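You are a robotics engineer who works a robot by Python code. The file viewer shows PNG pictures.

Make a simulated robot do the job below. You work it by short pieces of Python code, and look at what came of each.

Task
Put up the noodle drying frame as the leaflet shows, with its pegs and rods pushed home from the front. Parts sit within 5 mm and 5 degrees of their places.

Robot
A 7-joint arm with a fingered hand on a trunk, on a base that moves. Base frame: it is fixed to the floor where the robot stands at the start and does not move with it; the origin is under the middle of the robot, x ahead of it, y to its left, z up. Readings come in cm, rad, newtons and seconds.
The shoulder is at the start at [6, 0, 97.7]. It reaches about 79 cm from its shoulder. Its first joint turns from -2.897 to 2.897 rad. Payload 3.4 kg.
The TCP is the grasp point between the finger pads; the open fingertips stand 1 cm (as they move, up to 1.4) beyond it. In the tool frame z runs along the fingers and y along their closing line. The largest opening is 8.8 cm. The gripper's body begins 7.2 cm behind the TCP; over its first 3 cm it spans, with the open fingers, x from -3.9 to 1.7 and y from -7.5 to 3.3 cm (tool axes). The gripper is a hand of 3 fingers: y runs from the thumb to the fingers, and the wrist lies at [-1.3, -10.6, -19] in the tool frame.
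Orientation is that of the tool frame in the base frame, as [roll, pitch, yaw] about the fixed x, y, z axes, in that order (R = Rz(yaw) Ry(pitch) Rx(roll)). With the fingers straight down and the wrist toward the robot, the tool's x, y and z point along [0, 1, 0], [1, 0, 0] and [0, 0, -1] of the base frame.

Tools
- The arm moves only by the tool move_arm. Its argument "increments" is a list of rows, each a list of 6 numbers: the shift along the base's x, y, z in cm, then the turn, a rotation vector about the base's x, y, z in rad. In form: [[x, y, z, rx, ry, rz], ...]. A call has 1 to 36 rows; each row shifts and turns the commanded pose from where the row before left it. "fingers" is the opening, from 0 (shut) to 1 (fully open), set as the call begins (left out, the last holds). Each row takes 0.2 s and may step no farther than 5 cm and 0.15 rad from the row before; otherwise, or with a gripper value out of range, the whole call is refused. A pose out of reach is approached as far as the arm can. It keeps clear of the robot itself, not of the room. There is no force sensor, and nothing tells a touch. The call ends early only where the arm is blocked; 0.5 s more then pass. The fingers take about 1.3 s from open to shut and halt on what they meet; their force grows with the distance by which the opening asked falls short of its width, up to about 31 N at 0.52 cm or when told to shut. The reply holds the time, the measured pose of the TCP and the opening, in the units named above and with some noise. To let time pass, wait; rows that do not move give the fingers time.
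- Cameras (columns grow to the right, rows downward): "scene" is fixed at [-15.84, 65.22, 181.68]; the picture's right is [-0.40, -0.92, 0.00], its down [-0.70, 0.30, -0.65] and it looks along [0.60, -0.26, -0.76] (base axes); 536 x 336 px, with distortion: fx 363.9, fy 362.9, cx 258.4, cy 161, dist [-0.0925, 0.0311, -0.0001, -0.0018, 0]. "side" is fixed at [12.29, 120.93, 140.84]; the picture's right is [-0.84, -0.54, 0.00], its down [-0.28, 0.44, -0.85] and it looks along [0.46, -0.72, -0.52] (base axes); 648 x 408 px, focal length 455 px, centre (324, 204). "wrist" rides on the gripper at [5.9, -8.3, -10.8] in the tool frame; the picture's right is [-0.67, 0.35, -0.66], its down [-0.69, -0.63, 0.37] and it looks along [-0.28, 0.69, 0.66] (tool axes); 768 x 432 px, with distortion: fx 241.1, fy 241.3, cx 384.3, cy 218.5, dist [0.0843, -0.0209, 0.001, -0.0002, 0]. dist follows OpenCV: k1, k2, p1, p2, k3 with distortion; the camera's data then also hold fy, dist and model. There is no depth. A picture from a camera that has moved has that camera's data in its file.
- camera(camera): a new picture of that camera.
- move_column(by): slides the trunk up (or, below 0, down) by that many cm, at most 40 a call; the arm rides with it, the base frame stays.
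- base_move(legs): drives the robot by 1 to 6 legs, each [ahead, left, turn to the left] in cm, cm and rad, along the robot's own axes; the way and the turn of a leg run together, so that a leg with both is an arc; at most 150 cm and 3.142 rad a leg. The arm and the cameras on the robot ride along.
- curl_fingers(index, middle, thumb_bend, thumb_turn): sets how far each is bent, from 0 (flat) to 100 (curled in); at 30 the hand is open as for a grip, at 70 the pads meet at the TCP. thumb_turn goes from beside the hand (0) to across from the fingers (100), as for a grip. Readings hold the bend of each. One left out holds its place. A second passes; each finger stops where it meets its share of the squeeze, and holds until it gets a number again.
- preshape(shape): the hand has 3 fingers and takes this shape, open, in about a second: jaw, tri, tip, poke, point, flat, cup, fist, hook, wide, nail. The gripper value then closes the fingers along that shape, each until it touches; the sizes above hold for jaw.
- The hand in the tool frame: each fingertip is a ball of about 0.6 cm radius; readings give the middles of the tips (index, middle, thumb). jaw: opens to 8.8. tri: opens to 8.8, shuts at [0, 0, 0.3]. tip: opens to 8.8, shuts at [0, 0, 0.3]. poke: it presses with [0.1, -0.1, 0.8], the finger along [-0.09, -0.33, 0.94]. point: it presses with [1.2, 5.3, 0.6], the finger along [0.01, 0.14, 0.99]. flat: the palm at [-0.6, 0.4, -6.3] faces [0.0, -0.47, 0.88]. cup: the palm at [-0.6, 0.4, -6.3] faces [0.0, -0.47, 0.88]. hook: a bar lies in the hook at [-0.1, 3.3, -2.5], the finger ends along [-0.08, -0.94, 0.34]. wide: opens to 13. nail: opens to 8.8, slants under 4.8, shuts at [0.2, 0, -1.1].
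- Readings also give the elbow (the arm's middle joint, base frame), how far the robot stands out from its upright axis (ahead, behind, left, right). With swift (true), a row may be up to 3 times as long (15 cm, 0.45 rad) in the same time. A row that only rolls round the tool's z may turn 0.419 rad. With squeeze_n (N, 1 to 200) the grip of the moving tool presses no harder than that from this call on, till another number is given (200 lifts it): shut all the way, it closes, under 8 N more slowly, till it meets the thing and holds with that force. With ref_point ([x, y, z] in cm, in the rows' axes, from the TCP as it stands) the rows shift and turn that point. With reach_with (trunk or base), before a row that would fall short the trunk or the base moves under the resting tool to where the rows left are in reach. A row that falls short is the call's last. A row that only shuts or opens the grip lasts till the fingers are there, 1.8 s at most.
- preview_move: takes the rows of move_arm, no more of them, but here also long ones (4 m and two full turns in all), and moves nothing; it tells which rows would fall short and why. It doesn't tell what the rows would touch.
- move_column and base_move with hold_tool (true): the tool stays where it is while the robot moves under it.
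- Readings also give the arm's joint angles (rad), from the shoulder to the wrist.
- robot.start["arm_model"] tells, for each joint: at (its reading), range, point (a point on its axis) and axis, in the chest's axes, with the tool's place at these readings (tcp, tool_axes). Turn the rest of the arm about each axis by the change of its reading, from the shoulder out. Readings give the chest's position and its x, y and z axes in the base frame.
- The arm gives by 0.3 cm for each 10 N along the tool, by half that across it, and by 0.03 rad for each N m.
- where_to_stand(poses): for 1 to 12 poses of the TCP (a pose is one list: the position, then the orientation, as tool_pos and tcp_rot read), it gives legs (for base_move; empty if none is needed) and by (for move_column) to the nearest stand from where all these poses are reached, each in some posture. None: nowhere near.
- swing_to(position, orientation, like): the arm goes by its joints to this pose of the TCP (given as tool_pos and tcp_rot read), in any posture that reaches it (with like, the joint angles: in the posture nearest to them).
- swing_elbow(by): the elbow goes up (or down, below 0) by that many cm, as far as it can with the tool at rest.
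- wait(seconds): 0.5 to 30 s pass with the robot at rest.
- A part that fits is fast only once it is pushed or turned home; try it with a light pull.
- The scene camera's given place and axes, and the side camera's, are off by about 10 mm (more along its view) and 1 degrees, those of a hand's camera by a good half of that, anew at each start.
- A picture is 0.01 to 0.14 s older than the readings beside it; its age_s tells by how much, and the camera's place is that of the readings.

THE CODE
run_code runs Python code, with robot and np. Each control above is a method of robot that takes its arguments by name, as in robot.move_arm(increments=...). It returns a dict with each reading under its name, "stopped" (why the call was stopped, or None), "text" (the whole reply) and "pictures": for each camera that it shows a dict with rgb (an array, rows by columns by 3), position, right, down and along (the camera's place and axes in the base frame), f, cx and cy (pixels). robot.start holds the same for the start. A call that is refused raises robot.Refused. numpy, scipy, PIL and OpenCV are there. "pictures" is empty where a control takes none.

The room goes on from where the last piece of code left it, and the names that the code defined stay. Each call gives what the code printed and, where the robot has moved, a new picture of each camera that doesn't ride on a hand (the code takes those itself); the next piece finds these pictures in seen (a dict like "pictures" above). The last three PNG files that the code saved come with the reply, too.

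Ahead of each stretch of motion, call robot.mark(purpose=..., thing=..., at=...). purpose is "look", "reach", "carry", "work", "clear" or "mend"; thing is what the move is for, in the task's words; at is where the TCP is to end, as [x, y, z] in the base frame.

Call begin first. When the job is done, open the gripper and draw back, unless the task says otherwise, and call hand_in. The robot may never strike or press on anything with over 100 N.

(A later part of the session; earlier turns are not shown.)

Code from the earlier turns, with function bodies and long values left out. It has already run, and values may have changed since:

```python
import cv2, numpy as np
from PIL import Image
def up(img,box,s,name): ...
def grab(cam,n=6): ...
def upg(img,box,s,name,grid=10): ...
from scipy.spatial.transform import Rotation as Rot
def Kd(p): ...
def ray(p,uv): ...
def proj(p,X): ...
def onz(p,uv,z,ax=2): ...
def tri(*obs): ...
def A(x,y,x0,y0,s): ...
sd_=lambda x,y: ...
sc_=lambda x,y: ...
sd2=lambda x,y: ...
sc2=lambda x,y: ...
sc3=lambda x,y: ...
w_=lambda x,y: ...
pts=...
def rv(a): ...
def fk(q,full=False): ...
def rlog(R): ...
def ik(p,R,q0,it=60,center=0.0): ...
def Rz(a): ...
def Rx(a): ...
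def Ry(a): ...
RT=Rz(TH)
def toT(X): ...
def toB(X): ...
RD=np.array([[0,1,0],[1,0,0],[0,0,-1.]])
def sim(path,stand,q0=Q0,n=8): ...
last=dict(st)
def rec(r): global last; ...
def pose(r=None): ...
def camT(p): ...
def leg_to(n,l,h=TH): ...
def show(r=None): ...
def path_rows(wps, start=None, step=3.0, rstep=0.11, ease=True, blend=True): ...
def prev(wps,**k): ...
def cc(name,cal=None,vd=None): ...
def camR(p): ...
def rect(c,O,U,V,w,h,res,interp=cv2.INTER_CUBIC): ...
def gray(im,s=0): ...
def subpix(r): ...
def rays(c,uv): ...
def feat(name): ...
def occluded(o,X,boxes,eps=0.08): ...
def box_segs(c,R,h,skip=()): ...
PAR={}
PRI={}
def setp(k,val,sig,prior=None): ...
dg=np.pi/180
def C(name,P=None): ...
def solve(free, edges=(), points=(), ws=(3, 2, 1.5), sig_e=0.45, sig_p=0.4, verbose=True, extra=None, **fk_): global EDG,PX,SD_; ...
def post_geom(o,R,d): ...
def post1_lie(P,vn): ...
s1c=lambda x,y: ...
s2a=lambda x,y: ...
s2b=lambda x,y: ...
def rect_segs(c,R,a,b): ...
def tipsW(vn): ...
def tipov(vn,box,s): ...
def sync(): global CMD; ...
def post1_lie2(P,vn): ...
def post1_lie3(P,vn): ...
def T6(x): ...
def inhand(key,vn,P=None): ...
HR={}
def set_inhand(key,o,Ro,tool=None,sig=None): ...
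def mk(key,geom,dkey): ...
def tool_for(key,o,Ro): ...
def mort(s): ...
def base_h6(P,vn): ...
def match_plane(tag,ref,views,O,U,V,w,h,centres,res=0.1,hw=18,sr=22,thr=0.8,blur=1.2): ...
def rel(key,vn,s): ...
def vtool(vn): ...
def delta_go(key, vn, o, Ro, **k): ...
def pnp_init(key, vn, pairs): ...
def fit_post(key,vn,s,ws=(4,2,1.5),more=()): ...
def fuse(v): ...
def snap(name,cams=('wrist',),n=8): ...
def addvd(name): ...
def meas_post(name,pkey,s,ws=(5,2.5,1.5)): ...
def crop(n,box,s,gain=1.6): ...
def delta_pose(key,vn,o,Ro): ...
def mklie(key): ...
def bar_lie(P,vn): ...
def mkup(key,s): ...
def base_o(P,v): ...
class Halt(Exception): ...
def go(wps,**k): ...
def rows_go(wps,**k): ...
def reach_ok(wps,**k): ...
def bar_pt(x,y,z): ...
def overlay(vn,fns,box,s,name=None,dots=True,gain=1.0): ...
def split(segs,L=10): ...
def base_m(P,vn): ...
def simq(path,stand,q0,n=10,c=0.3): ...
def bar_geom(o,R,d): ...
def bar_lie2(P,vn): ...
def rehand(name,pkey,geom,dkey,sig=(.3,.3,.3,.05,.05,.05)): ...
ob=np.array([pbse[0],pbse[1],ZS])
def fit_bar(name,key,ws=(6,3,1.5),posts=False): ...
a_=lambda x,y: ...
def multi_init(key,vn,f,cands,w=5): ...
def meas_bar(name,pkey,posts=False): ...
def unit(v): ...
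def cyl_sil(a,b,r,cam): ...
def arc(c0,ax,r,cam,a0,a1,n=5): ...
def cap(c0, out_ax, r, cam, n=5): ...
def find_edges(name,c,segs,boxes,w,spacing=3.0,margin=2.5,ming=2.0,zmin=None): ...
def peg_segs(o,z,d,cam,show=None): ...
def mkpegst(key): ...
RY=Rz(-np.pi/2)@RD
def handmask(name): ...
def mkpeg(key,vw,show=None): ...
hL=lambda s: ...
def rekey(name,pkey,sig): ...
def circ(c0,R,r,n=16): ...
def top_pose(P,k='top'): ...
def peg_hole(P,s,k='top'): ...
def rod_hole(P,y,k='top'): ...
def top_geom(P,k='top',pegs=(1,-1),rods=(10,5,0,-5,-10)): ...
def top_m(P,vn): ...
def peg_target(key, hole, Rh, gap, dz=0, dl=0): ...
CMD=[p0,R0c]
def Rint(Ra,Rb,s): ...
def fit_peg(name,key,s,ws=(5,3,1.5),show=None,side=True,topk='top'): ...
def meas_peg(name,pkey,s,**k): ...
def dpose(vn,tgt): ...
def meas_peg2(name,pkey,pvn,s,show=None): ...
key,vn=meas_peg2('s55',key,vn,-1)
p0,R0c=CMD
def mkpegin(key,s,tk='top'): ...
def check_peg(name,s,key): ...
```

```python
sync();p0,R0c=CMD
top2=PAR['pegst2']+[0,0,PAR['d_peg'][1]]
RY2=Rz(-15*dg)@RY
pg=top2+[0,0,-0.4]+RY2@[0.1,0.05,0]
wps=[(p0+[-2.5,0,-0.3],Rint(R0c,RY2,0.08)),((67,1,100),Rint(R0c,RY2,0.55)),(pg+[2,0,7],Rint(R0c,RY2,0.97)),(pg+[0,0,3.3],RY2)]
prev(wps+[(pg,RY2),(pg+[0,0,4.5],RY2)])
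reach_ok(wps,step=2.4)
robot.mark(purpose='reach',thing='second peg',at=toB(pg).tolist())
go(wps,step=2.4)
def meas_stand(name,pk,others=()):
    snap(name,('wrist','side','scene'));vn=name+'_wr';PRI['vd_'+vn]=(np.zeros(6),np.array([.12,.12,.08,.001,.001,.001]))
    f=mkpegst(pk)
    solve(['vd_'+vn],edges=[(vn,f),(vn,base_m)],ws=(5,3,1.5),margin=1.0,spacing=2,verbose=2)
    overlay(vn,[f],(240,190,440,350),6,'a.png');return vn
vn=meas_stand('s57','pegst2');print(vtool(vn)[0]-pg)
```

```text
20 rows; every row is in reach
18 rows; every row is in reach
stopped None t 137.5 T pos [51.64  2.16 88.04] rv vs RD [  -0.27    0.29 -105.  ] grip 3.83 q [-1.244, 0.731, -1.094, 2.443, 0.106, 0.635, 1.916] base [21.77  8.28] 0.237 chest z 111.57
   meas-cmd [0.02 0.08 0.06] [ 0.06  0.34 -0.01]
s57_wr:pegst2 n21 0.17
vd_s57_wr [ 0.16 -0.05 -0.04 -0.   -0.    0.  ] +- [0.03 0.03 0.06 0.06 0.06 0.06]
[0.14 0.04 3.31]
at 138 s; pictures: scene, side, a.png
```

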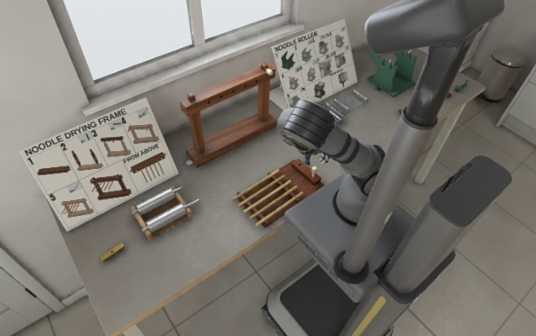

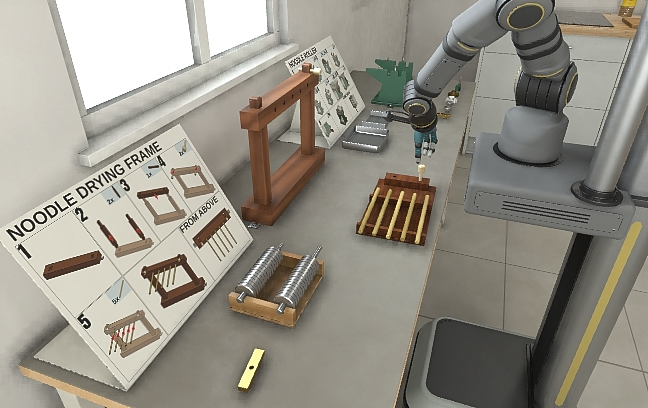

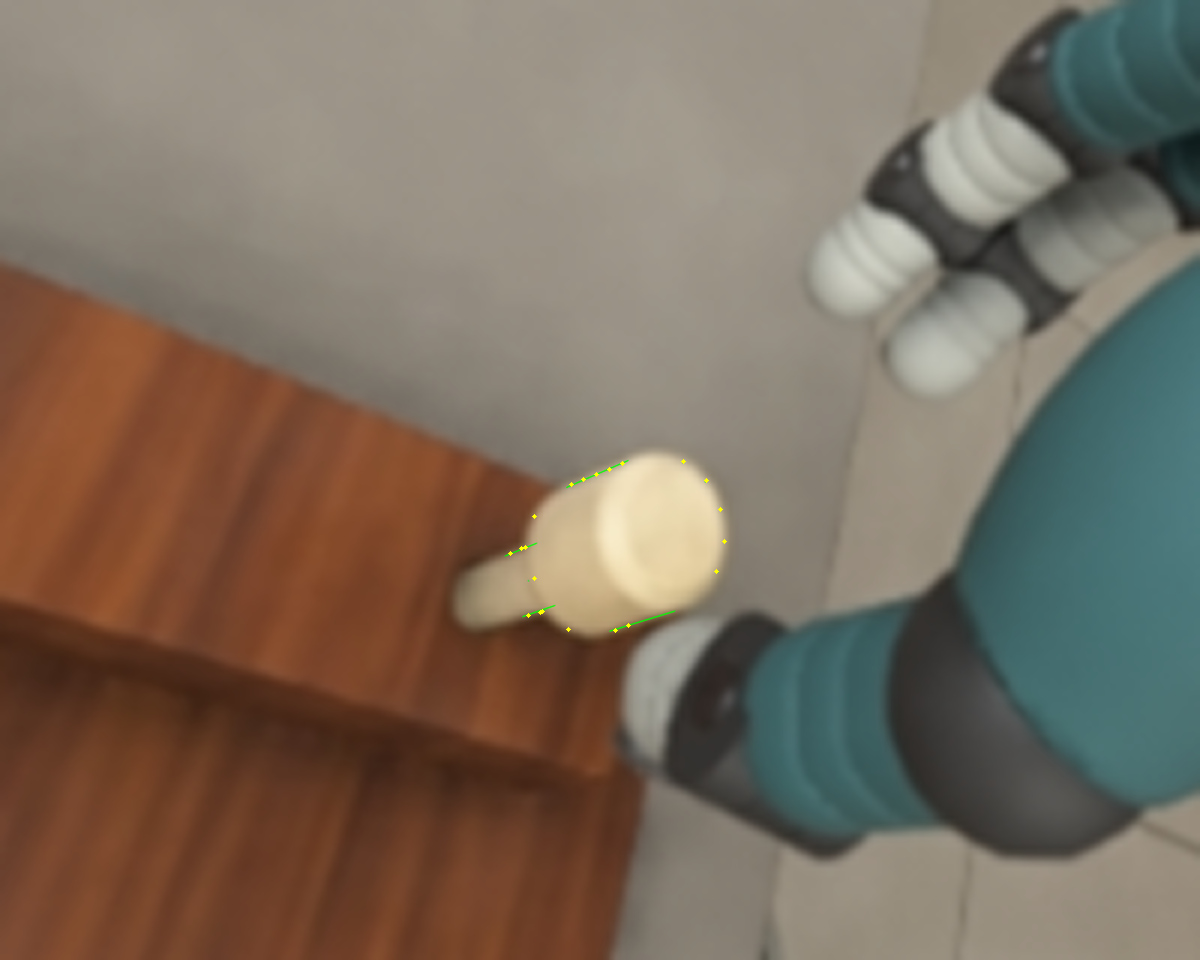

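```python
go([dpose(vn,(pg+[0,0,0.1],RY2))],step=0.8)
vn=meas_stand('s58','pegst2');p,R=vtool(vn);ht=R.T@(top2-p);print('head top in tool',ht)
assert np.abs(ht-[-0.1,-0.05,-0.35]).max()<0.22
rows_go([tuple(CMD)]*3,fingers=0.0,squeeze_n=14);print(last['fingertips'])
assert 0.7<last['grip_width']<1.8
set_inhand('h58',PAR['pegst2'],RY2,(p,R),np.array([.15,.15,.1,.04,.04,.001]))
robot.mark(purpose='carry',thing='second peg',at=toB(hL(1)-[3.4,0,0]).tolist())
go([(CMD[0]+[0,0,4.2],None)],step=0.8);print(last['fingertips'])
snap('s59',('wrist','side'));key=rekey('s59','h58',[.1,.1,.06,.08,.08,.001]);f=mkpeg(key,'s59_wr')
solve([key],edges=[('s59_wr',f)],ws=(4,2,1.5),margin=1.0,spacing=2)
print('peg axis in tool',(rv(PAR[key][3:])@HR[key])[:,2])
overlay('s59_wr',[f],(290,200,450,340),6,'a.png');
```

```text
stopped None t 139.3 T pos [51.53  1.93 84.85] rv vs RD [   0.01   -0.41 -105.06] grip 3.83 q [-1.14, 0.826, -0.955, 2.423, 0.178, 0.539, 1.925] base [21.77  8.28] 0.237 chest z 111.57
   meas-cmd [ 0.05 -0.1   0.08] [-0.23  0.14 -0.01]
s58_wr:pegst2 n30 0.18
vd_s58_wr [ 0.2  -0.04 -0.07 -0.   -0.   -0.  ] +- [0.03 0.03 0.05 0.06 0.06 0.06]
head top in tool [-0.2  -0.21 -0.3 ]
stopped None t 141.0 T pos [51.5   1.88 84.86] rv vs RD [   0.01   -0.41 -105.06] grip 0.99 q [-1.14, 0.826, -0.956, 2.424, 0.176, 0.538, 1.923] base [21.77  8.28] 0.237 chest z 111.57
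   meas-cmd [ 0.02 -0.15  0.09] [-0.23  0.14 -0.01]
[[0.54, 0.99, 0.23], [-0.86, 1.08, 0.31], [-0.02, -1.18, 0.23]]
stopped None t 142.9 T pos [51.51  1.81 89.04] rv vs RD [   0.01   -0.41 -105.06] grip 0.96 q [-1.276, 0.691, -1.14, 2.461, 0.052, 0.649, 1.943] base [21.77  8.28] 0.237 chest z 111.59
   meas-cmd [ 0.03 -0.22  0.07] [-0.23  0.14 -0.01]
[[0.54, 0.99, 0.23], [-0.99, 1.12, 0.25], [-0.03, -1.31, 0.18]]
s59_wr:hs59 n29 0.10
hs59 [-0.2  -0.22  1.28  0.68  0.49  0.  ] +- [0.03 0.04 0.05 0.47 0.31 0.06]
peg axis in tool [ 0.   -0.02  1.  ]
at 143 s; pictures: scene, side, a.png
```

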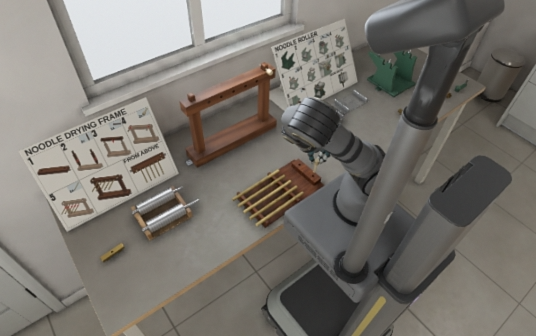

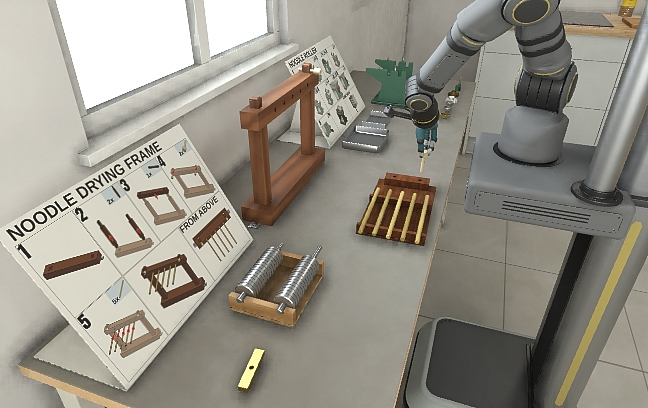

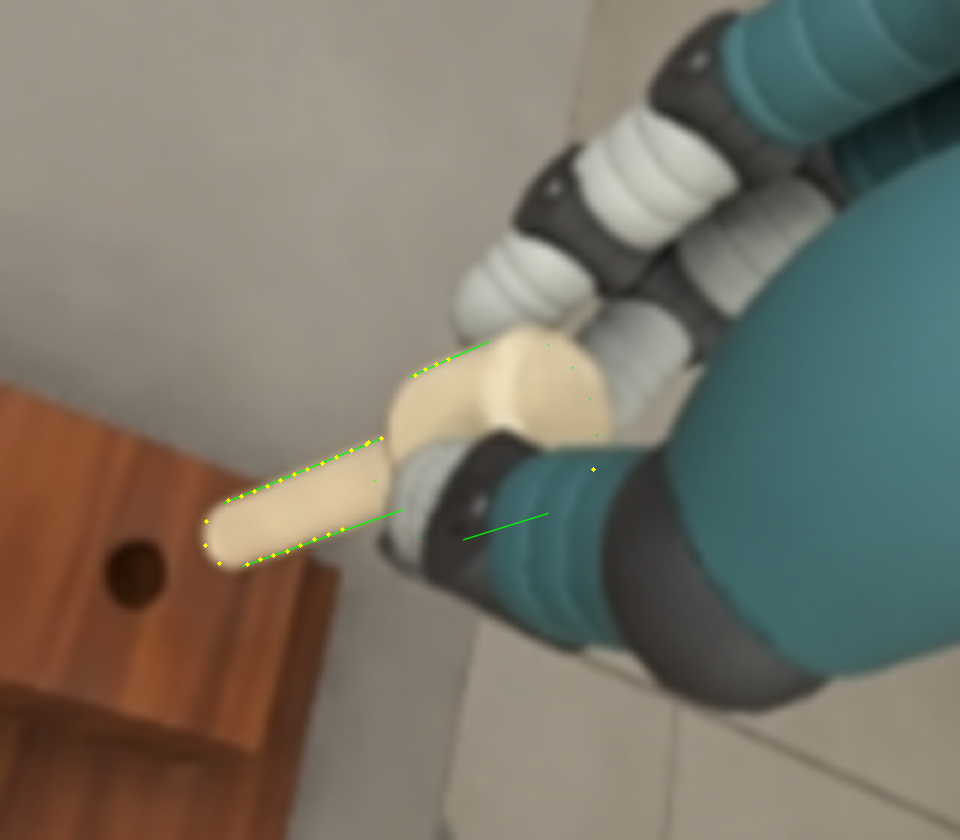

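```python
h,Rh=peg_hole(PAR,1);print(h)
pe,Re=peg_target(key,h,np.eye(3),2.0,dz=0.1);pe=pe-[0.15,-0.05,0.12]
sync();p0,R0c=CMD
wps=[(p0+[4,3,4],Rint(R0c,Re,0.08)),((67,18,101),Rint(R0c,Re,0.55)),(pe+[-2.5,-0.5,0.2],Rint(R0c,Re,0.95)),(pe,Re)]
reach_ok(wps+[(pe+[7,0,0],Re)]);print(pe)
go(wps,step=2.4,rstep=0.1);print(last['fingertips'])
key,vn=meas_peg('s60',key,1,ws=(6,3,1.5))
```

```text
[ 84.59  28.71 106.5 ]
20 rows; every row is in reach
[ 76.76  28.56 106.68]
stopped None t 147.4 T pos [ 76.72  28.77 106.61] rv vs RD [ 68.55 -69.43 -70.21] grip 0.96 q [-1.71, 1.873, -1.627, 1.663, 0.4, 0.744, 3.005] base [21.77  8.28] 0.237 chest z 111.63
   meas-cmd [-0.04  0.21 -0.07] [0.09 0.33 0.06]
[[0.54, 0.99, 0.23], [-0.99, 1.12, 0.25], [0.03, -1.13, 0.21]]
s60_wr:pegv n31 0.20; s60_wr:topv n335 0.18; s60_si:pegv n37 0.15; s60_sc:pegv n20 0.35
hs60 [-0.25 -0.09  1.28  2.08  0.87  0.  ] +- [0.02 0.03 0.04 0.44 0.3  0.06]
vd_s60_wr [ 0.28 -0.07  0.13  0.04  0.1  -0.1 ] +- [0.02 0.01 0.01 0.03 0.06 0.04]
tip-hole [-1.98  0.11  0.03] axis [1.   0.04 0.01] head gap 5.273817558372315
at 147 s; pictures: scene, side, a.png
```

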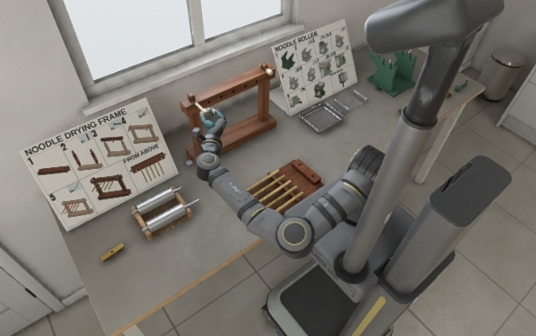

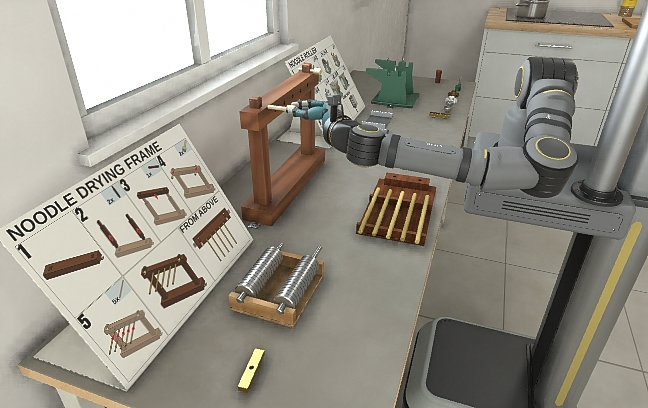

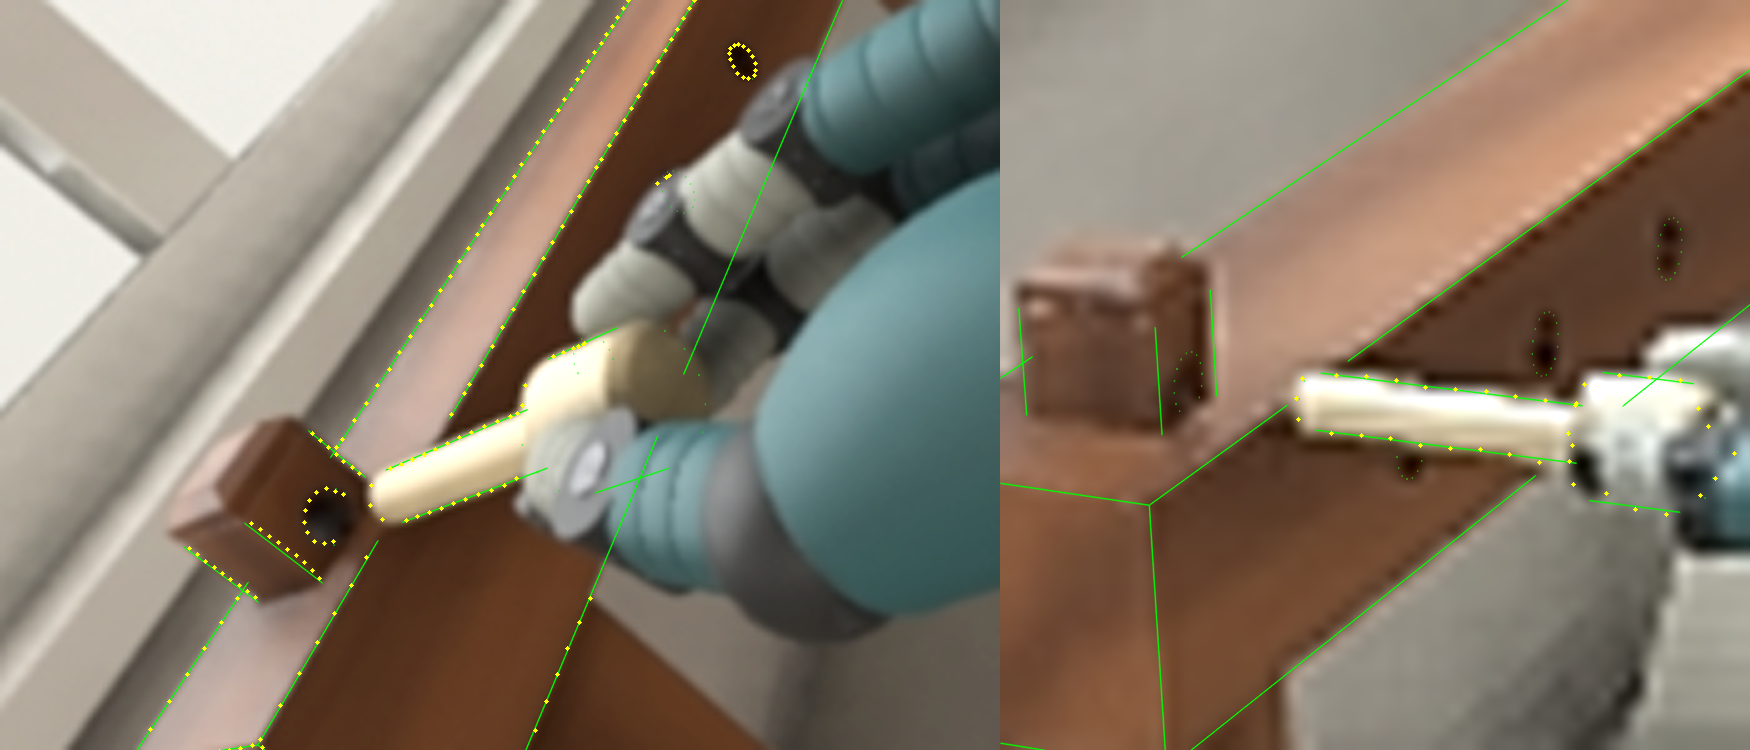

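```python
wps=[dpose(vn,peg_target(key,h,Rx(-a*dg),g,dz=dz)) for g,dz,a in((1.6,0.1,2.5),(1.15,0.1,5),(0.75,0.06,7),(0.4,0.03,8))]
reach_ok(wps+[(wps[-1][0]+[4.5,0,0],wps[-1][1])],step=0.5)
rows_go(wps);print(last['fingertips'])
key,vn=meas_peg('s61',key,1)
```

```text
14 rows; every row is in reach
stopped None t 148.5 T pos [ 78.24  28.7  106.7 ] rv vs RD [ 61.74 -74.41 -65.73] grip 0.96 q [-1.628, 1.927, -1.662, 1.559, 0.33, 0.801, 2.99] base [21.77  8.28] 0.237 chest z 111.63
   meas-cmd [-0.1   0.01 -0.02] [0.34 0.14 0.19]
[[0.54, 0.99, 0.23], [-0.99, 1.12, 0.25], [0.03, -1.13, 0.21]]
s61_wr:pegv n29 0.16; s61_wr:topv n224 0.24; s61_si:pegv n34 0.25; s61_sc:pegv n21 0.32
hs61 [-0.3  -0.03  1.29  0.58  0.66  0.  ] +- [0.02 0.03 0.04 0.43 0.3  0.06]
vd_s61_wr [ 0.2  -0.05  0.17  0.05  0.07 -0.1 ] +- [0.02 0.01 0.01 0.03 0.07 0.04]
tip-hole [-0.43 -0.04  0.12] axis [1.   0.01 0.01] head gap 3.721440886638973
at 149 s; pictures: scene, side, a.png
```

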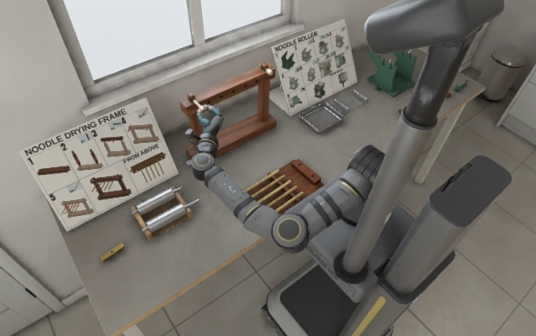

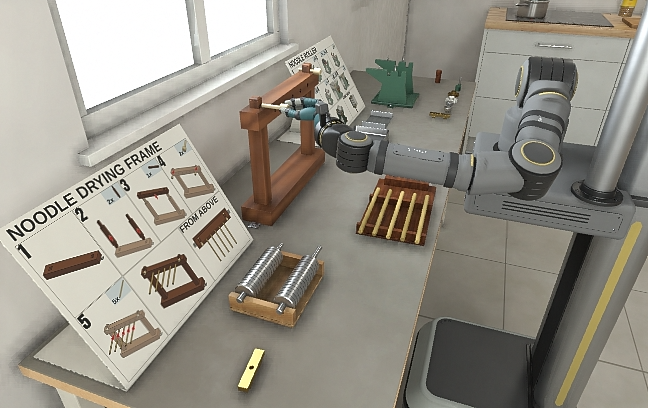

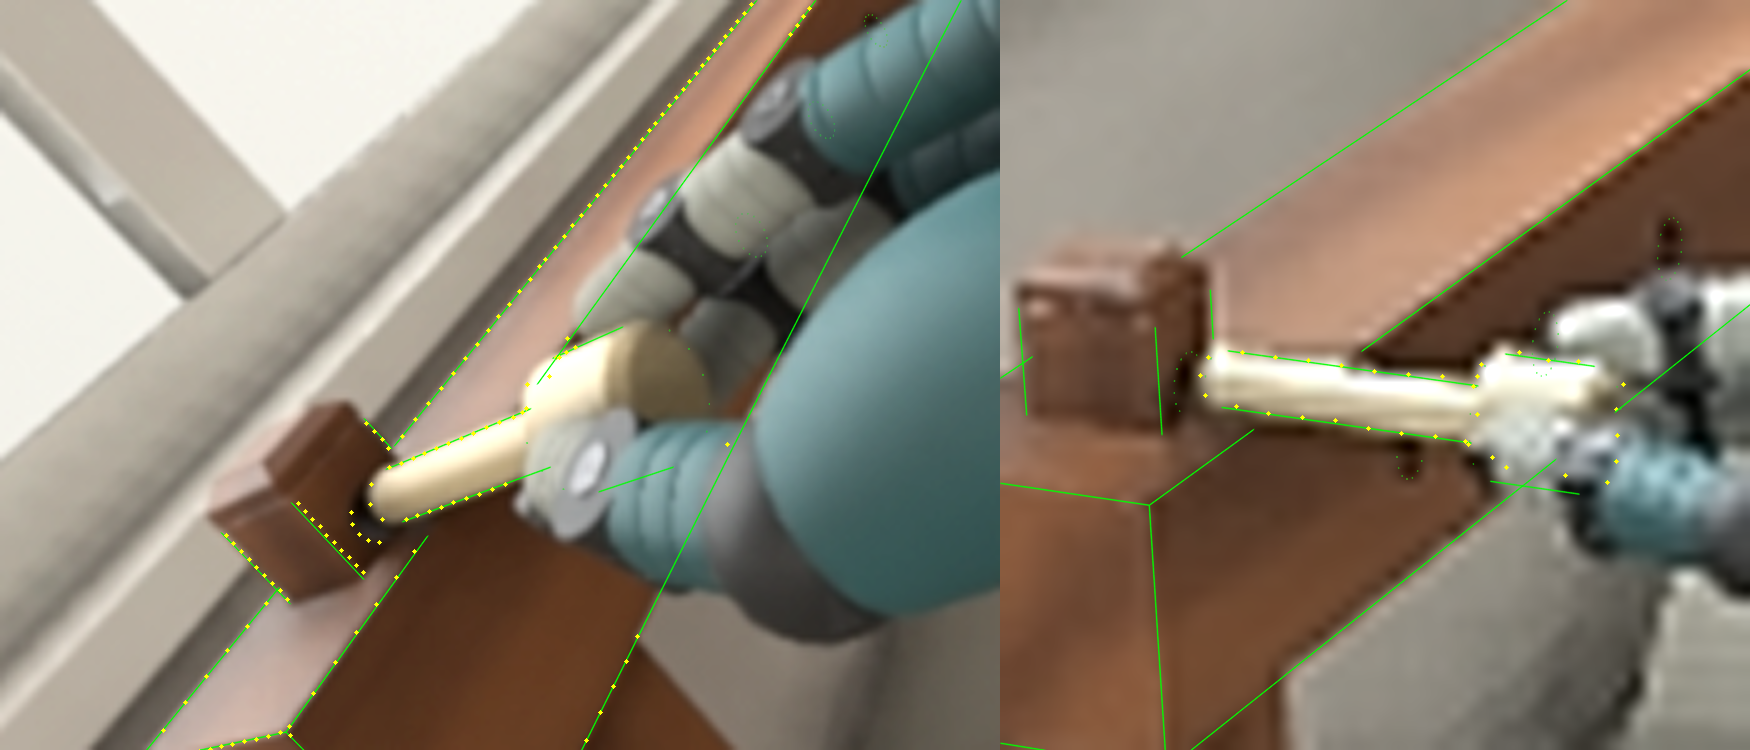

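```python
robot.mark(purpose='work',thing='second peg',at=toB(h-[2.3,0,0]).tolist())
rows_go([dpose(vn,peg_target(key,h,Rx(-8*dg),g,dz=dz,dl=-0.02)) for g,dz in((0.25,0.0),(0.0,-0.02),(-0.35,-0.02),(-0.7,-0.02))]);print(last['fingertips'])
key,vn=meas_peg2('s62',key,vn,1)
```

```text
stopped None t 149.9 T pos [ 79.56  28.97 106.64] rv vs RD [ 60.59 -74.53 -66.18] grip 0.96 q [-1.576, 1.915, -1.674, 1.492, 0.321, 0.822, 2.985] base [21.77  8.28] 0.237 chest z 111.63
   meas-cmd [ 0.08  0.18 -0.02] [0.07 0.02 0.33]
[[0.54, 0.99, 0.23], [-1.05, 1.11, 0.39], [0.03, -1.13, 0.21]]
s62_si:tf n183 0.24; s62_sc:tf n188 0.17
tops62 [ 0.09 -0.08 -0.04 -0.03 -0.43  0.06] +- [0.03 0.03 0.02 0.06 0.34 0.06]
s62_wr:pegv n22 0.15; s62_wr:topv n201 0.25; s62_si:tf n260 0.24; s62_sc:tf n261 0.17; s62_si:pegv n28 0.26
hs62 [-0.28 -0.02  1.39 -0.2   1.64  0.  ] +- [0.03 0.05 0.06 1.73 1.31 0.06]
vd_s62_wr [ 0.19 -0.13  0.14  0.04  0.09 -0.11] +- [0.02 0.02 0.02 0.04 0.06 0.04]
tops62 [ 0.09 -0.06 -0.02 -0.   -0.66  0.06] +- [0.02 0.02 0.02 0.04 0.13 0.04]
tip-hole [0.81 0.06 0.05] axis [1.   0.   0.03] head gap 2.48 hole moved [-0.02  0.02  0.  ]
at 150 s; pictures: scene, side, a.png
```

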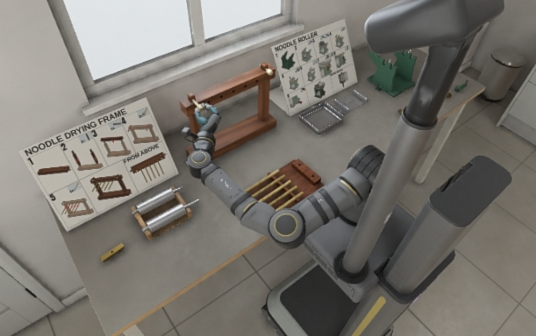

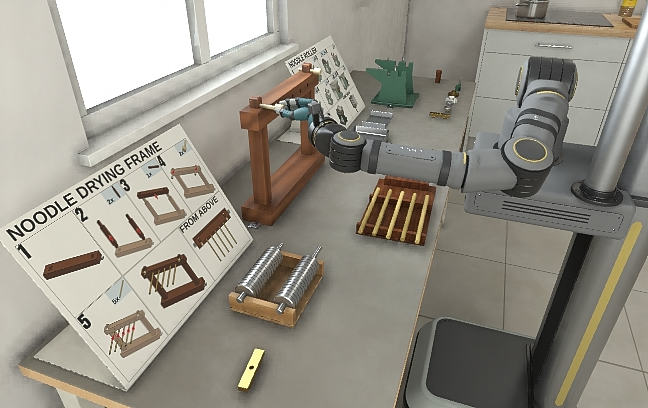

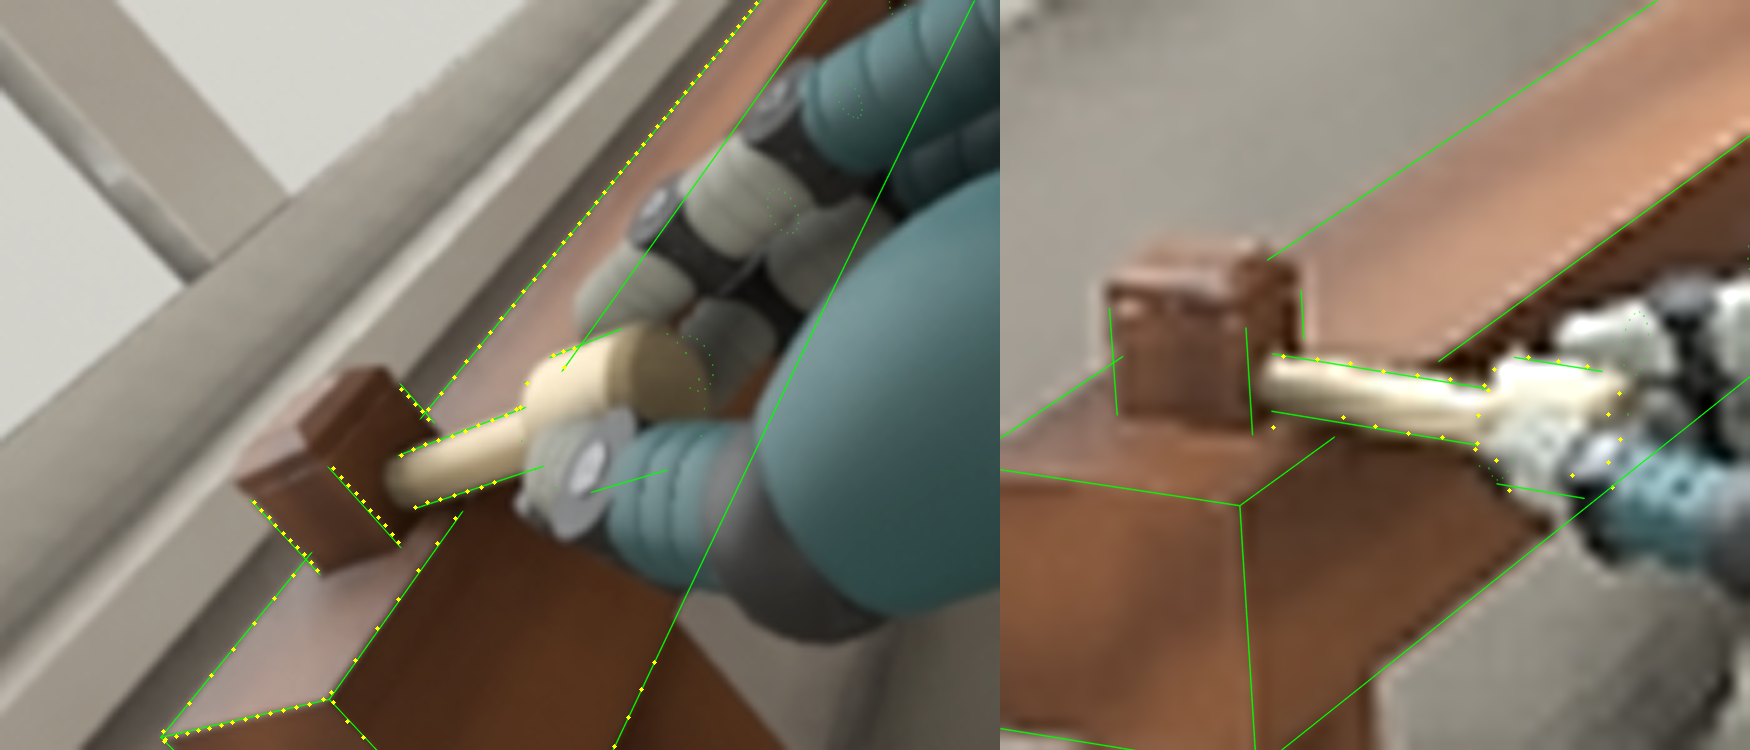

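```python
wps=[(CMD[0]+[3.25,-0.05,0.02],None)];reach_ok(wps,step=0.45)
go(wps,step=0.45);print(last['fingertips'])
key,vn=meas_peg2('s63',key,vn,1)
```

```text
9 rows; every row is in reach
stopped None t 152.1 T pos [ 82.73  28.96 106.73] rv vs RD [ 60.59 -74.53 -66.18] grip 1.05 q [-1.438, 1.897, -1.71, 1.34, 0.305, 0.84, 3.004] base [21.77  8.28] 0.237 chest z 111.63
   meas-cmd [0.   0.22 0.05] [0.07 0.02 0.33]
[[0.54, 0.99, 0.23], [-0.9, 1.17, 0.28], [-0.01, -1.29, 0.19]]
s63_si:tf n184 0.38; s63_sc:tf n187 0.19
tops63 [ 0.53 -0.09 -0.01 -0.08  0.15 -0.52] +- [0.03 0.03 0.02 0.06 0.35 0.06]
s63_wr:pegv n11 0.10; s63_wr:topv n188 0.26; s63_si:tf n264 0.31; s63_sc:tf n263 0.19; s63_si:pegv n24 0.94
hs63 [-0.29 -0.03  1.29 -0.11 -1.91 -0.  ] +- [0.03 0.05 0.06 0.5  0.37 0.06]
vd_s63_wr [ 0.23 -0.12  0.11  0.04  0.09 -0.15] +- [0.02 0.03 0.02 0.04 0.06 0.04]
tops63 [ 0.5  -0.08  0.01 -0.05  0.52 -0.48] +- [0.02 0.03 0.02 0.04 0.14 0.04]
tip-hole [ 3.35  0.04 -0.03] axis [ 1. -0. -0.] head gap -0.06 hole moved [0.62 0.   0.04]
at 152 s; pictures: scene, side, a.png
```

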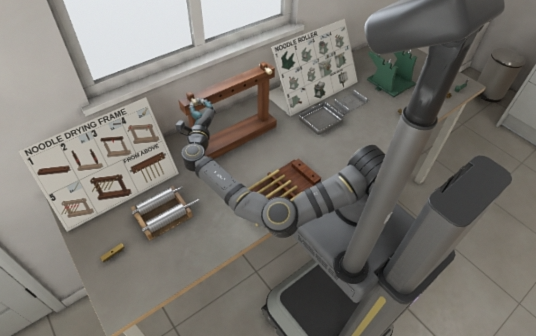

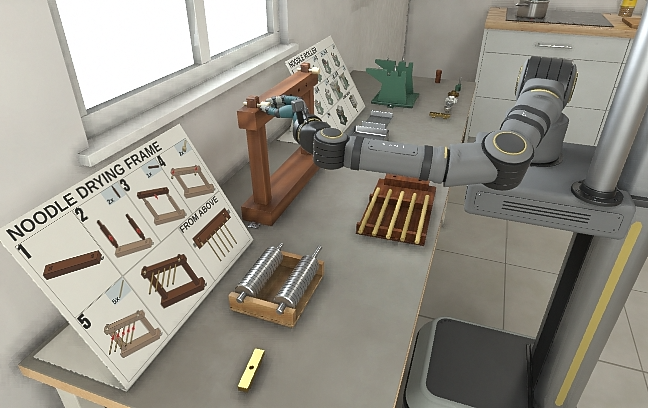

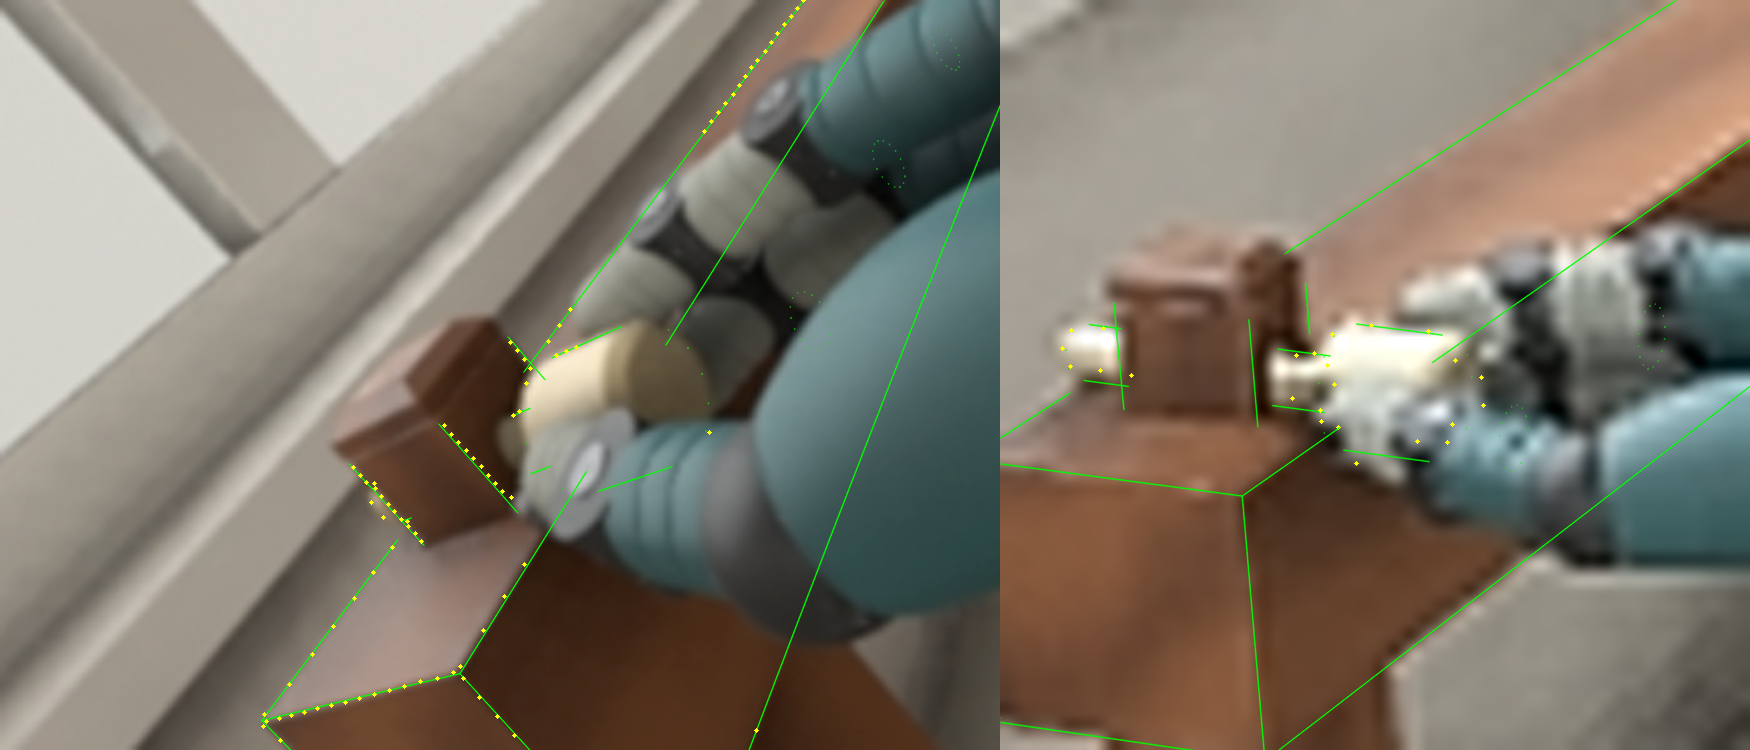

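```python
robot.mark(purpose='clear',thing='second peg',at=toB([78,28.8,107]).tolist())
p0,R0c=CMD
rows_go([(p0+[-0.2,0,0],R0c),(p0+[-0.4,0,0],R0c),(p0+[-0.5,0,0],R0c)],fingers=0.45)
assert last['grip_width']>3
wps=[(p0+[-4.2,0,0.4],R0c)];reach_ok(wps,step=1.2);go(wps,step=1.2)
snap('s64',('wrist','side','scene'))
check_peg('s64',1,'pegL')
# rods: centre n,l,z and yaw; dims radius, length
setp('d_rod',[0.47,20.0],np.array([.05,.5]))
def rod_segs(c0,ax,d,cam,ends=(1,1),n=4):
    a,b=c0-ax*d[1]/2,c0+ax*d[1]/2;s=[]
    for i in range(n): s+=cyl_sil(a+ax*(.2+(d[1]-.4)*i/n),a+ax*(.2+(d[1]-.4)*(i+1)/n),d[0],cam)
    if ends[0]: s+=cap(a,-ax,d[0]-.04,cam,3)
    if ends[1]: s+=cap(b,ax,d[0]-.04,cam,3)
    return s
def mkrodlie(key):
    def f(P,vn):
        x=P[key];return rod_segs(x[:3],Rz(x[3])@np.array([0,1.,0]),P['d_rod'],C(vn)['position']),[]
    f.__name__=key;return f
E1=[tri((C('s0_si'),pts[k][0][1]),(C('s0_sc'),pts[k][1][1]))[0] for k in('rod1 L','rod1 R','rod5 L','rod5 R')];print(np.array(E1))
RODS={}
for i in range(5):
    a=E1[0]+(E1[2]-E1[0])*i/4;b=E1[1]+(E1[3]-E1[1])*i/4
    setp(f'rod{i}',[*((a+b)/2),np.arctan2(b[0]-a[0],a[1]-b[1])],np.array([1,1,.5,.05]));RODS[i]=mkrodlie(f'rod{i}')
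solve([f'rod{i}' for i in range(5)]+['d_rod'],edges=[(v,RODS[i]) for i in range(5) for v in('s45_si','s32_sc','s45_wr','s18_wr','s38_wr','s19_wr','s1_wr','s46_wr')],ws=(4,2,1.5),verbose=False)
for i in range(5): print(PAR[f'rod{i}']*[1,1,1,1/dg],SD_[f'rod{i}'])
print(PAR['d_rod'])
R5=list(RODS.values())
Image.fromarray(np.vstack([np.hstack([overlay('s45_si',R5,(350,165,450,255),7),overlay('s32_sc',R5,(228,150,328,240),7)]),np.hstack([overlay('s18_wr',R5,(0,300,350,432),2),overlay('s45_wr',R5,(0,300,350,432),2)])])).save('b.png')
```

```text
stopped None t 153.3 T pos [ 82.24  29.03 106.56] rv vs RD [ 60.59 -74.53 -66.18] grip 3.43 q [-1.457, 1.901, -1.705, 1.363, 0.307, 0.834, 3.0] base [21.78  8.27] 0.237 chest z 111.63
   meas-cmd [ 0.01  0.3  -0.12] [0.07 0.02 0.33]
5 rows; every row is in reach
stopped None t 154.7 T pos [ 78.52  28.9  107.11] rv vs RD [ 60.66 -74.45 -66.09] grip 3.8 q [-1.613, 1.906, -1.669, 1.536, 0.319, 0.813, 2.971] base [21.77  8.28] 0.237 chest z 111.63
   meas-cmd [-0.    0.16  0.03] [0.07 0.02 0.44]
s64_wr:tv n215 0.26; s64_wr:pegL n18 0.36; s64_si:tv n234 0.22; s64_sc:tv n235 0.17
pegL [ 0.02  0.06 -0.06 -0.02  0.03] +- [0.06 0.03 0.02 0.01 0.01]
vd_s64_wr [ 0.13 -0.07  0.16  0.03  0.02 -0.1 ] +- [0.03 0.03 0.02 0.05 0.08 0.06]
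top [ 0.08 -0.03 -0.   -0.03 -0.74 -0.01] +- [0.02 0.03 0.02 0.05 0.14 0.05]
[[60.22 30.85 80.35]
 [61.06 10.36 80.69]
 [47.31 30.45 80.57]
 [48.24  9.8  80.63]]
[60.55 20.8  80.61  2.66] [0.   0.02 0.02 0.  ]
[57.37 20.58 80.68  2.68] [0.   0.03 0.02 0.  ]
[54.21 20.29 80.65  2.76] [0.02 0.03 0.03 0.  ]
[51.04 20.43 80.58  2.72] [0.03 0.08 0.06 0.  ]
[47.81 20.38 80.6   2.82] [0.03 0.08 0.07 0.  ]
[ 0.5  20.36]
at 155 s; pictures: scene, side, a.png, b.png
```

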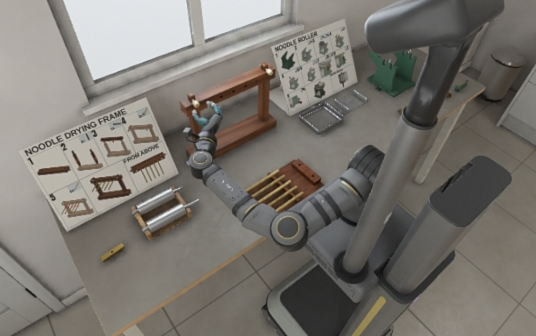

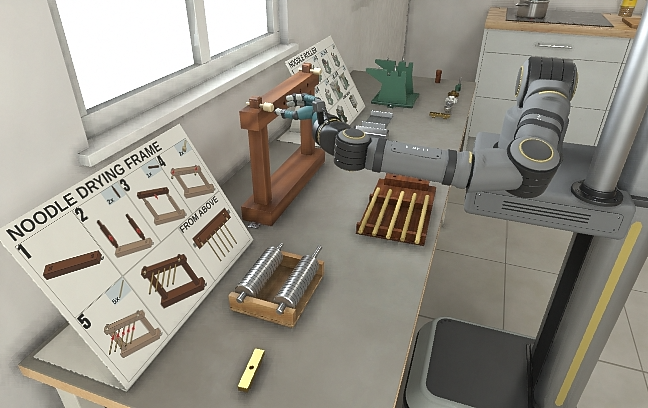

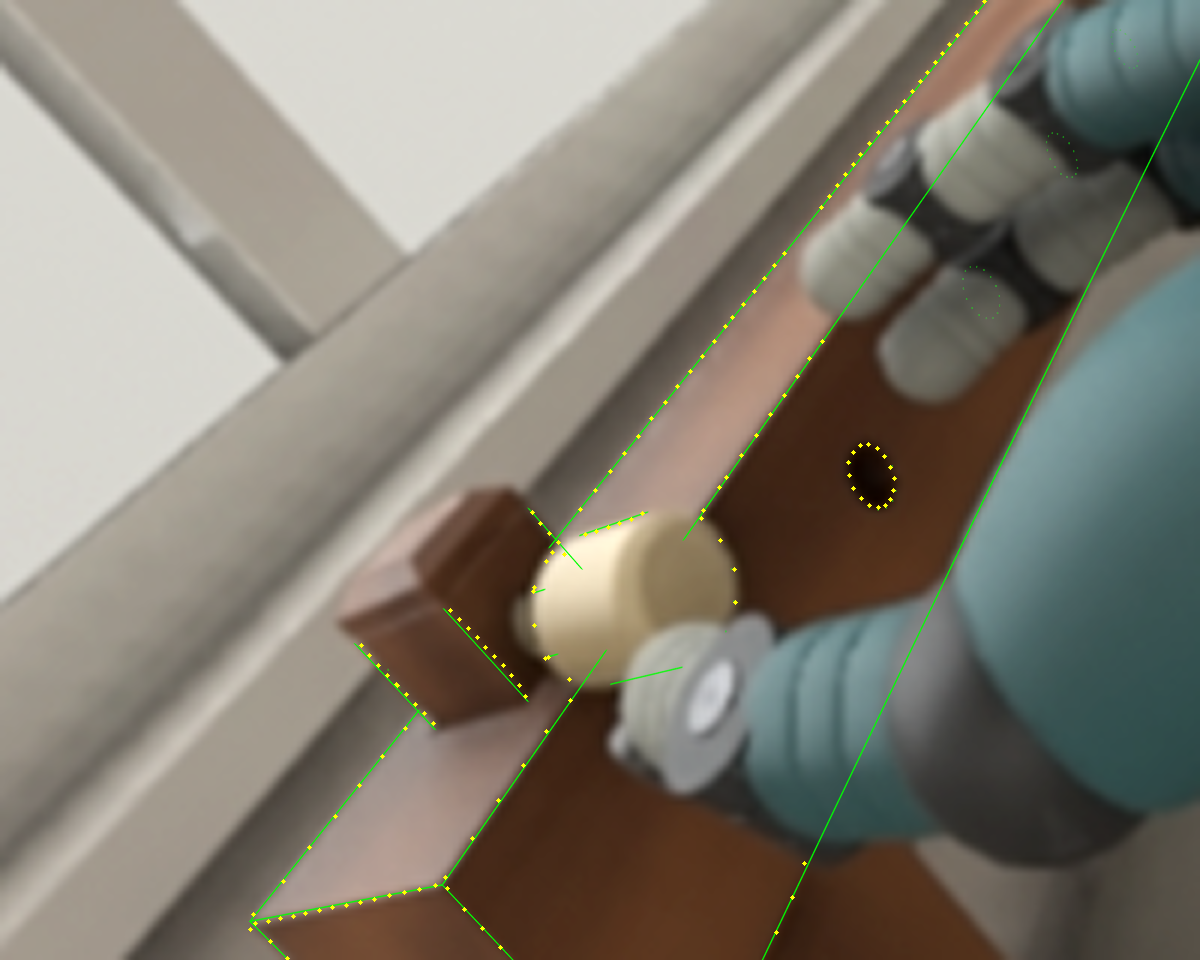

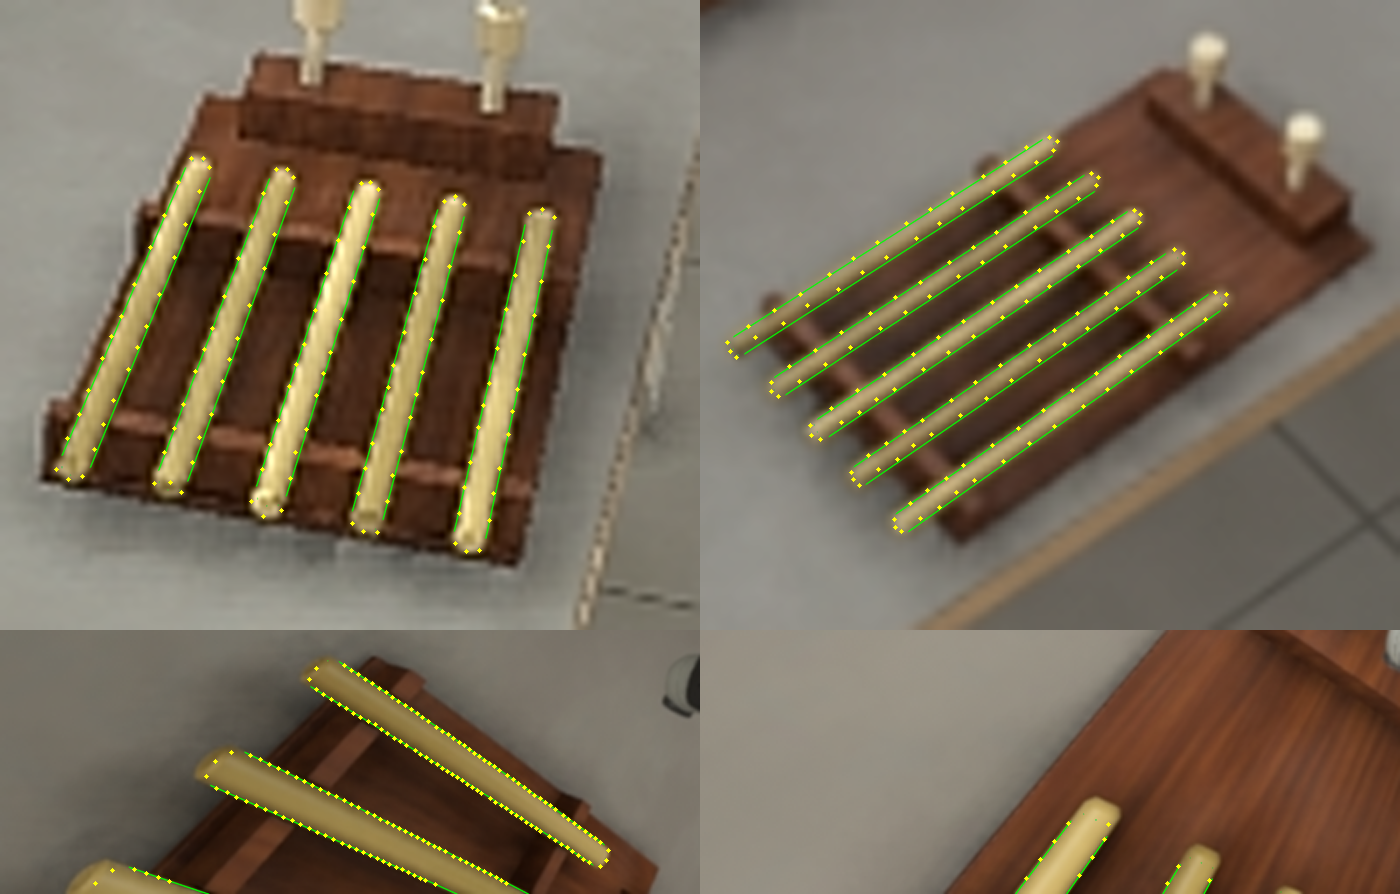

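```python
print('tray floor',tri((C('s45_wr'),A(555,500,0,0,2)),(C('s19_wr'),A(398,650,0,0,2))))
PAR['d_rod'][1]=20.8;PRI['d_rod']=(PAR['d_rod'].copy(),np.array([.02,.4]))
BT=27*dg
def rod_pick(i):
    x=PAR[f'rod{i}'];R=Rz(x[3])@Ry(BT)@RD;return x[:3]-R@[-0.1,0,0.22],R
RI=Rz(-np.pi/2)@Ry(BT)@RD
YH=[10,5,0,-5,-10]
def rod_ins(i,gap): 
    h=ob+[-2.2,YH[i],2.0];return h-[gap+10.3,0,0]-RI@[0,0,0.22],RI
sync();p0,R0c=CMD
pg,Rg=rod_pick(0)
to_rod=[(p0+[-3,0,0.3],Rint(R0c,Rg,0.04)),((67,25,102),Rint(R0c,Rg,0.5)),(pg-Rg@[0,0,9],Rg),(pg-Rg@[0,0,3.2],Rg)]
prev(to_rod+[(pg,Rg)],step=4.5,rstep=0.14)
for i in(0,2,4):
    pg_,Rg_=rod_pick(i);pi,Ri=rod_ins(i,-3)
    r=robot.where_to_stand(poses=[[*toB(p),*Rot.from_matrix(RT@R).as_euler('xyz')] for p,R in((pg_,Rg_),(pg_+[0,0,8],Rg_),(pi,Ri))]);print(i,r['text'])
q=np.array(last['joint angles']);stand=np.array([21.77,8.28,111.6])
q=simq(to_rod,stand,q)
for i in(0,4):
    pg_,Rg_=rod_pick(i);pi,Ri=rod_ins(i,2)
    q=simq([(pg_,Rg_),(pg_+[1.5,0,6],Rg_),((56,pi[1],106),Ri),(pi,Ri),(pi+[5,0,0],Ri),((56,pi[1],108),Ri)],stand,q)
```

```text
tray floor (array([62.97,  0.92, 78.68]), [0.01, 0.01])
21 rows; would fall short: row 4, 5, 6, 7, 8, 9, 10, 11, 12, 13, 14, 15, 16, 17, 18, 19, 20, 21 (row 4: the arm would meet the robot's body; short by 0.4 cm and 0.035 rad; another posture of the arm reaches the last pose; with reach_with the robot looks for a place from which the rows are in reach)
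0 legs: [[7.5, 0.0, 0.0]]
by: 0.0
2 legs: [[7.5, -7.5, 0.0]]
by: 0.0
4 legs: [[7.5, -15.0, 0.0]]
by: 0.0
   [ 75.52  28.9  107.41] q [-1.79  1.91 -1.65  1.73  0.4   0.73  2.81] err 0.00 elbow [ 25.85  32.91 103.15]
   [ 67.  25. 102.] q [-2.05  0.62 -1.51  2.45  0.73 -0.17  0.87] err 0.00 elbow [ 23.87  23.29 132.71]
   [64.73 21.09 88.82] q [-0.62  0.54 -0.35  1.95  0.26  0.52  0.07] err 0.00 elbow [ 41.74  16.58 132.26]
   [62.1  20.97 83.66] q [-0.54  0.62 -0.23  2.04  0.23  0.34  0.1 ] err 0.00 elbow [ 43.55  16.66 130.88]
   [60.65 20.9  80.81] q [-0.5   0.68 -0.17  2.07  0.21  0.23  0.13] err 0.00 elbow [ 44.79  16.8  129.73]
   [62.15 20.9  86.81] q [-0.52  0.52 -0.21  2.06  0.13  0.41  0.19] err 0.00 elbow [ 41.92  15.38 132.59]
   [ 56.    23.68 106.  ] q [-0.84 -0.06 -0.29  2.07 -0.18  1.23  2.2 ] err 0.00 elbow [ 29.72   8.73 137.82]
   [ 71.15  23.68 104.25] q [-0.84  0.54 -0.65  1.45  0.15  1.29  1.78] err 0.00 elbow [ 39.91  18.55 132.51]
   [ 76.15  23.68 104.25] q [-0.73  0.76 -0.69  1.14  0.29  1.41  1.7 ] err 0.00 elbow [ 44.1   19.82 128.64]
   [ 56.    23.68 108.  ] q [-1.01 -0.09 -0.44  2.03 -0.19  1.3   2.2 ] err 0.00 elbow [ 29.5    7.95 137.84]
   [47.9  20.48 80.8 ] q [-0.75  0.5  -0.22  2.54 -0.37 -0.04  0.89] err 0.00 elbow [ 39.68  18.13 132.84]
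   [49.4  20.48 86.8 ] q [-0.61  0.23 -0.13  2.55 -0.23  0.22  0.66] err 0.00 elbow [ 35.61  13.03 136.24]
   [ 56.     3.68 106.  ] q [-0.04 -0.23 -0.15  2.23 -0.23  1.12  1.56] err 0.00 elbow [ 25.29   7.47 137.76]
   [ 71.15   3.68 104.25] q [-0.14  0.36 -0.27  1.62 -0.09  1.15  1.49] err 0.00 elbow [ 40.22   8.87 134.79]
   [ 76.15   3.68 104.25] q [-0.3   0.61 -0.56  1.33  0.14  1.25  1.36] err 0.00 elbow [ 44.89  11.48 131.33]
   [ 56.     3.68 108.  ] q [-0.34 -0.28 -0.41  2.19 -0.3   1.21  1.62] err 0.00 elbow [ 24.49   5.46 137.54]
at 155 s; pictures: scene, side
```

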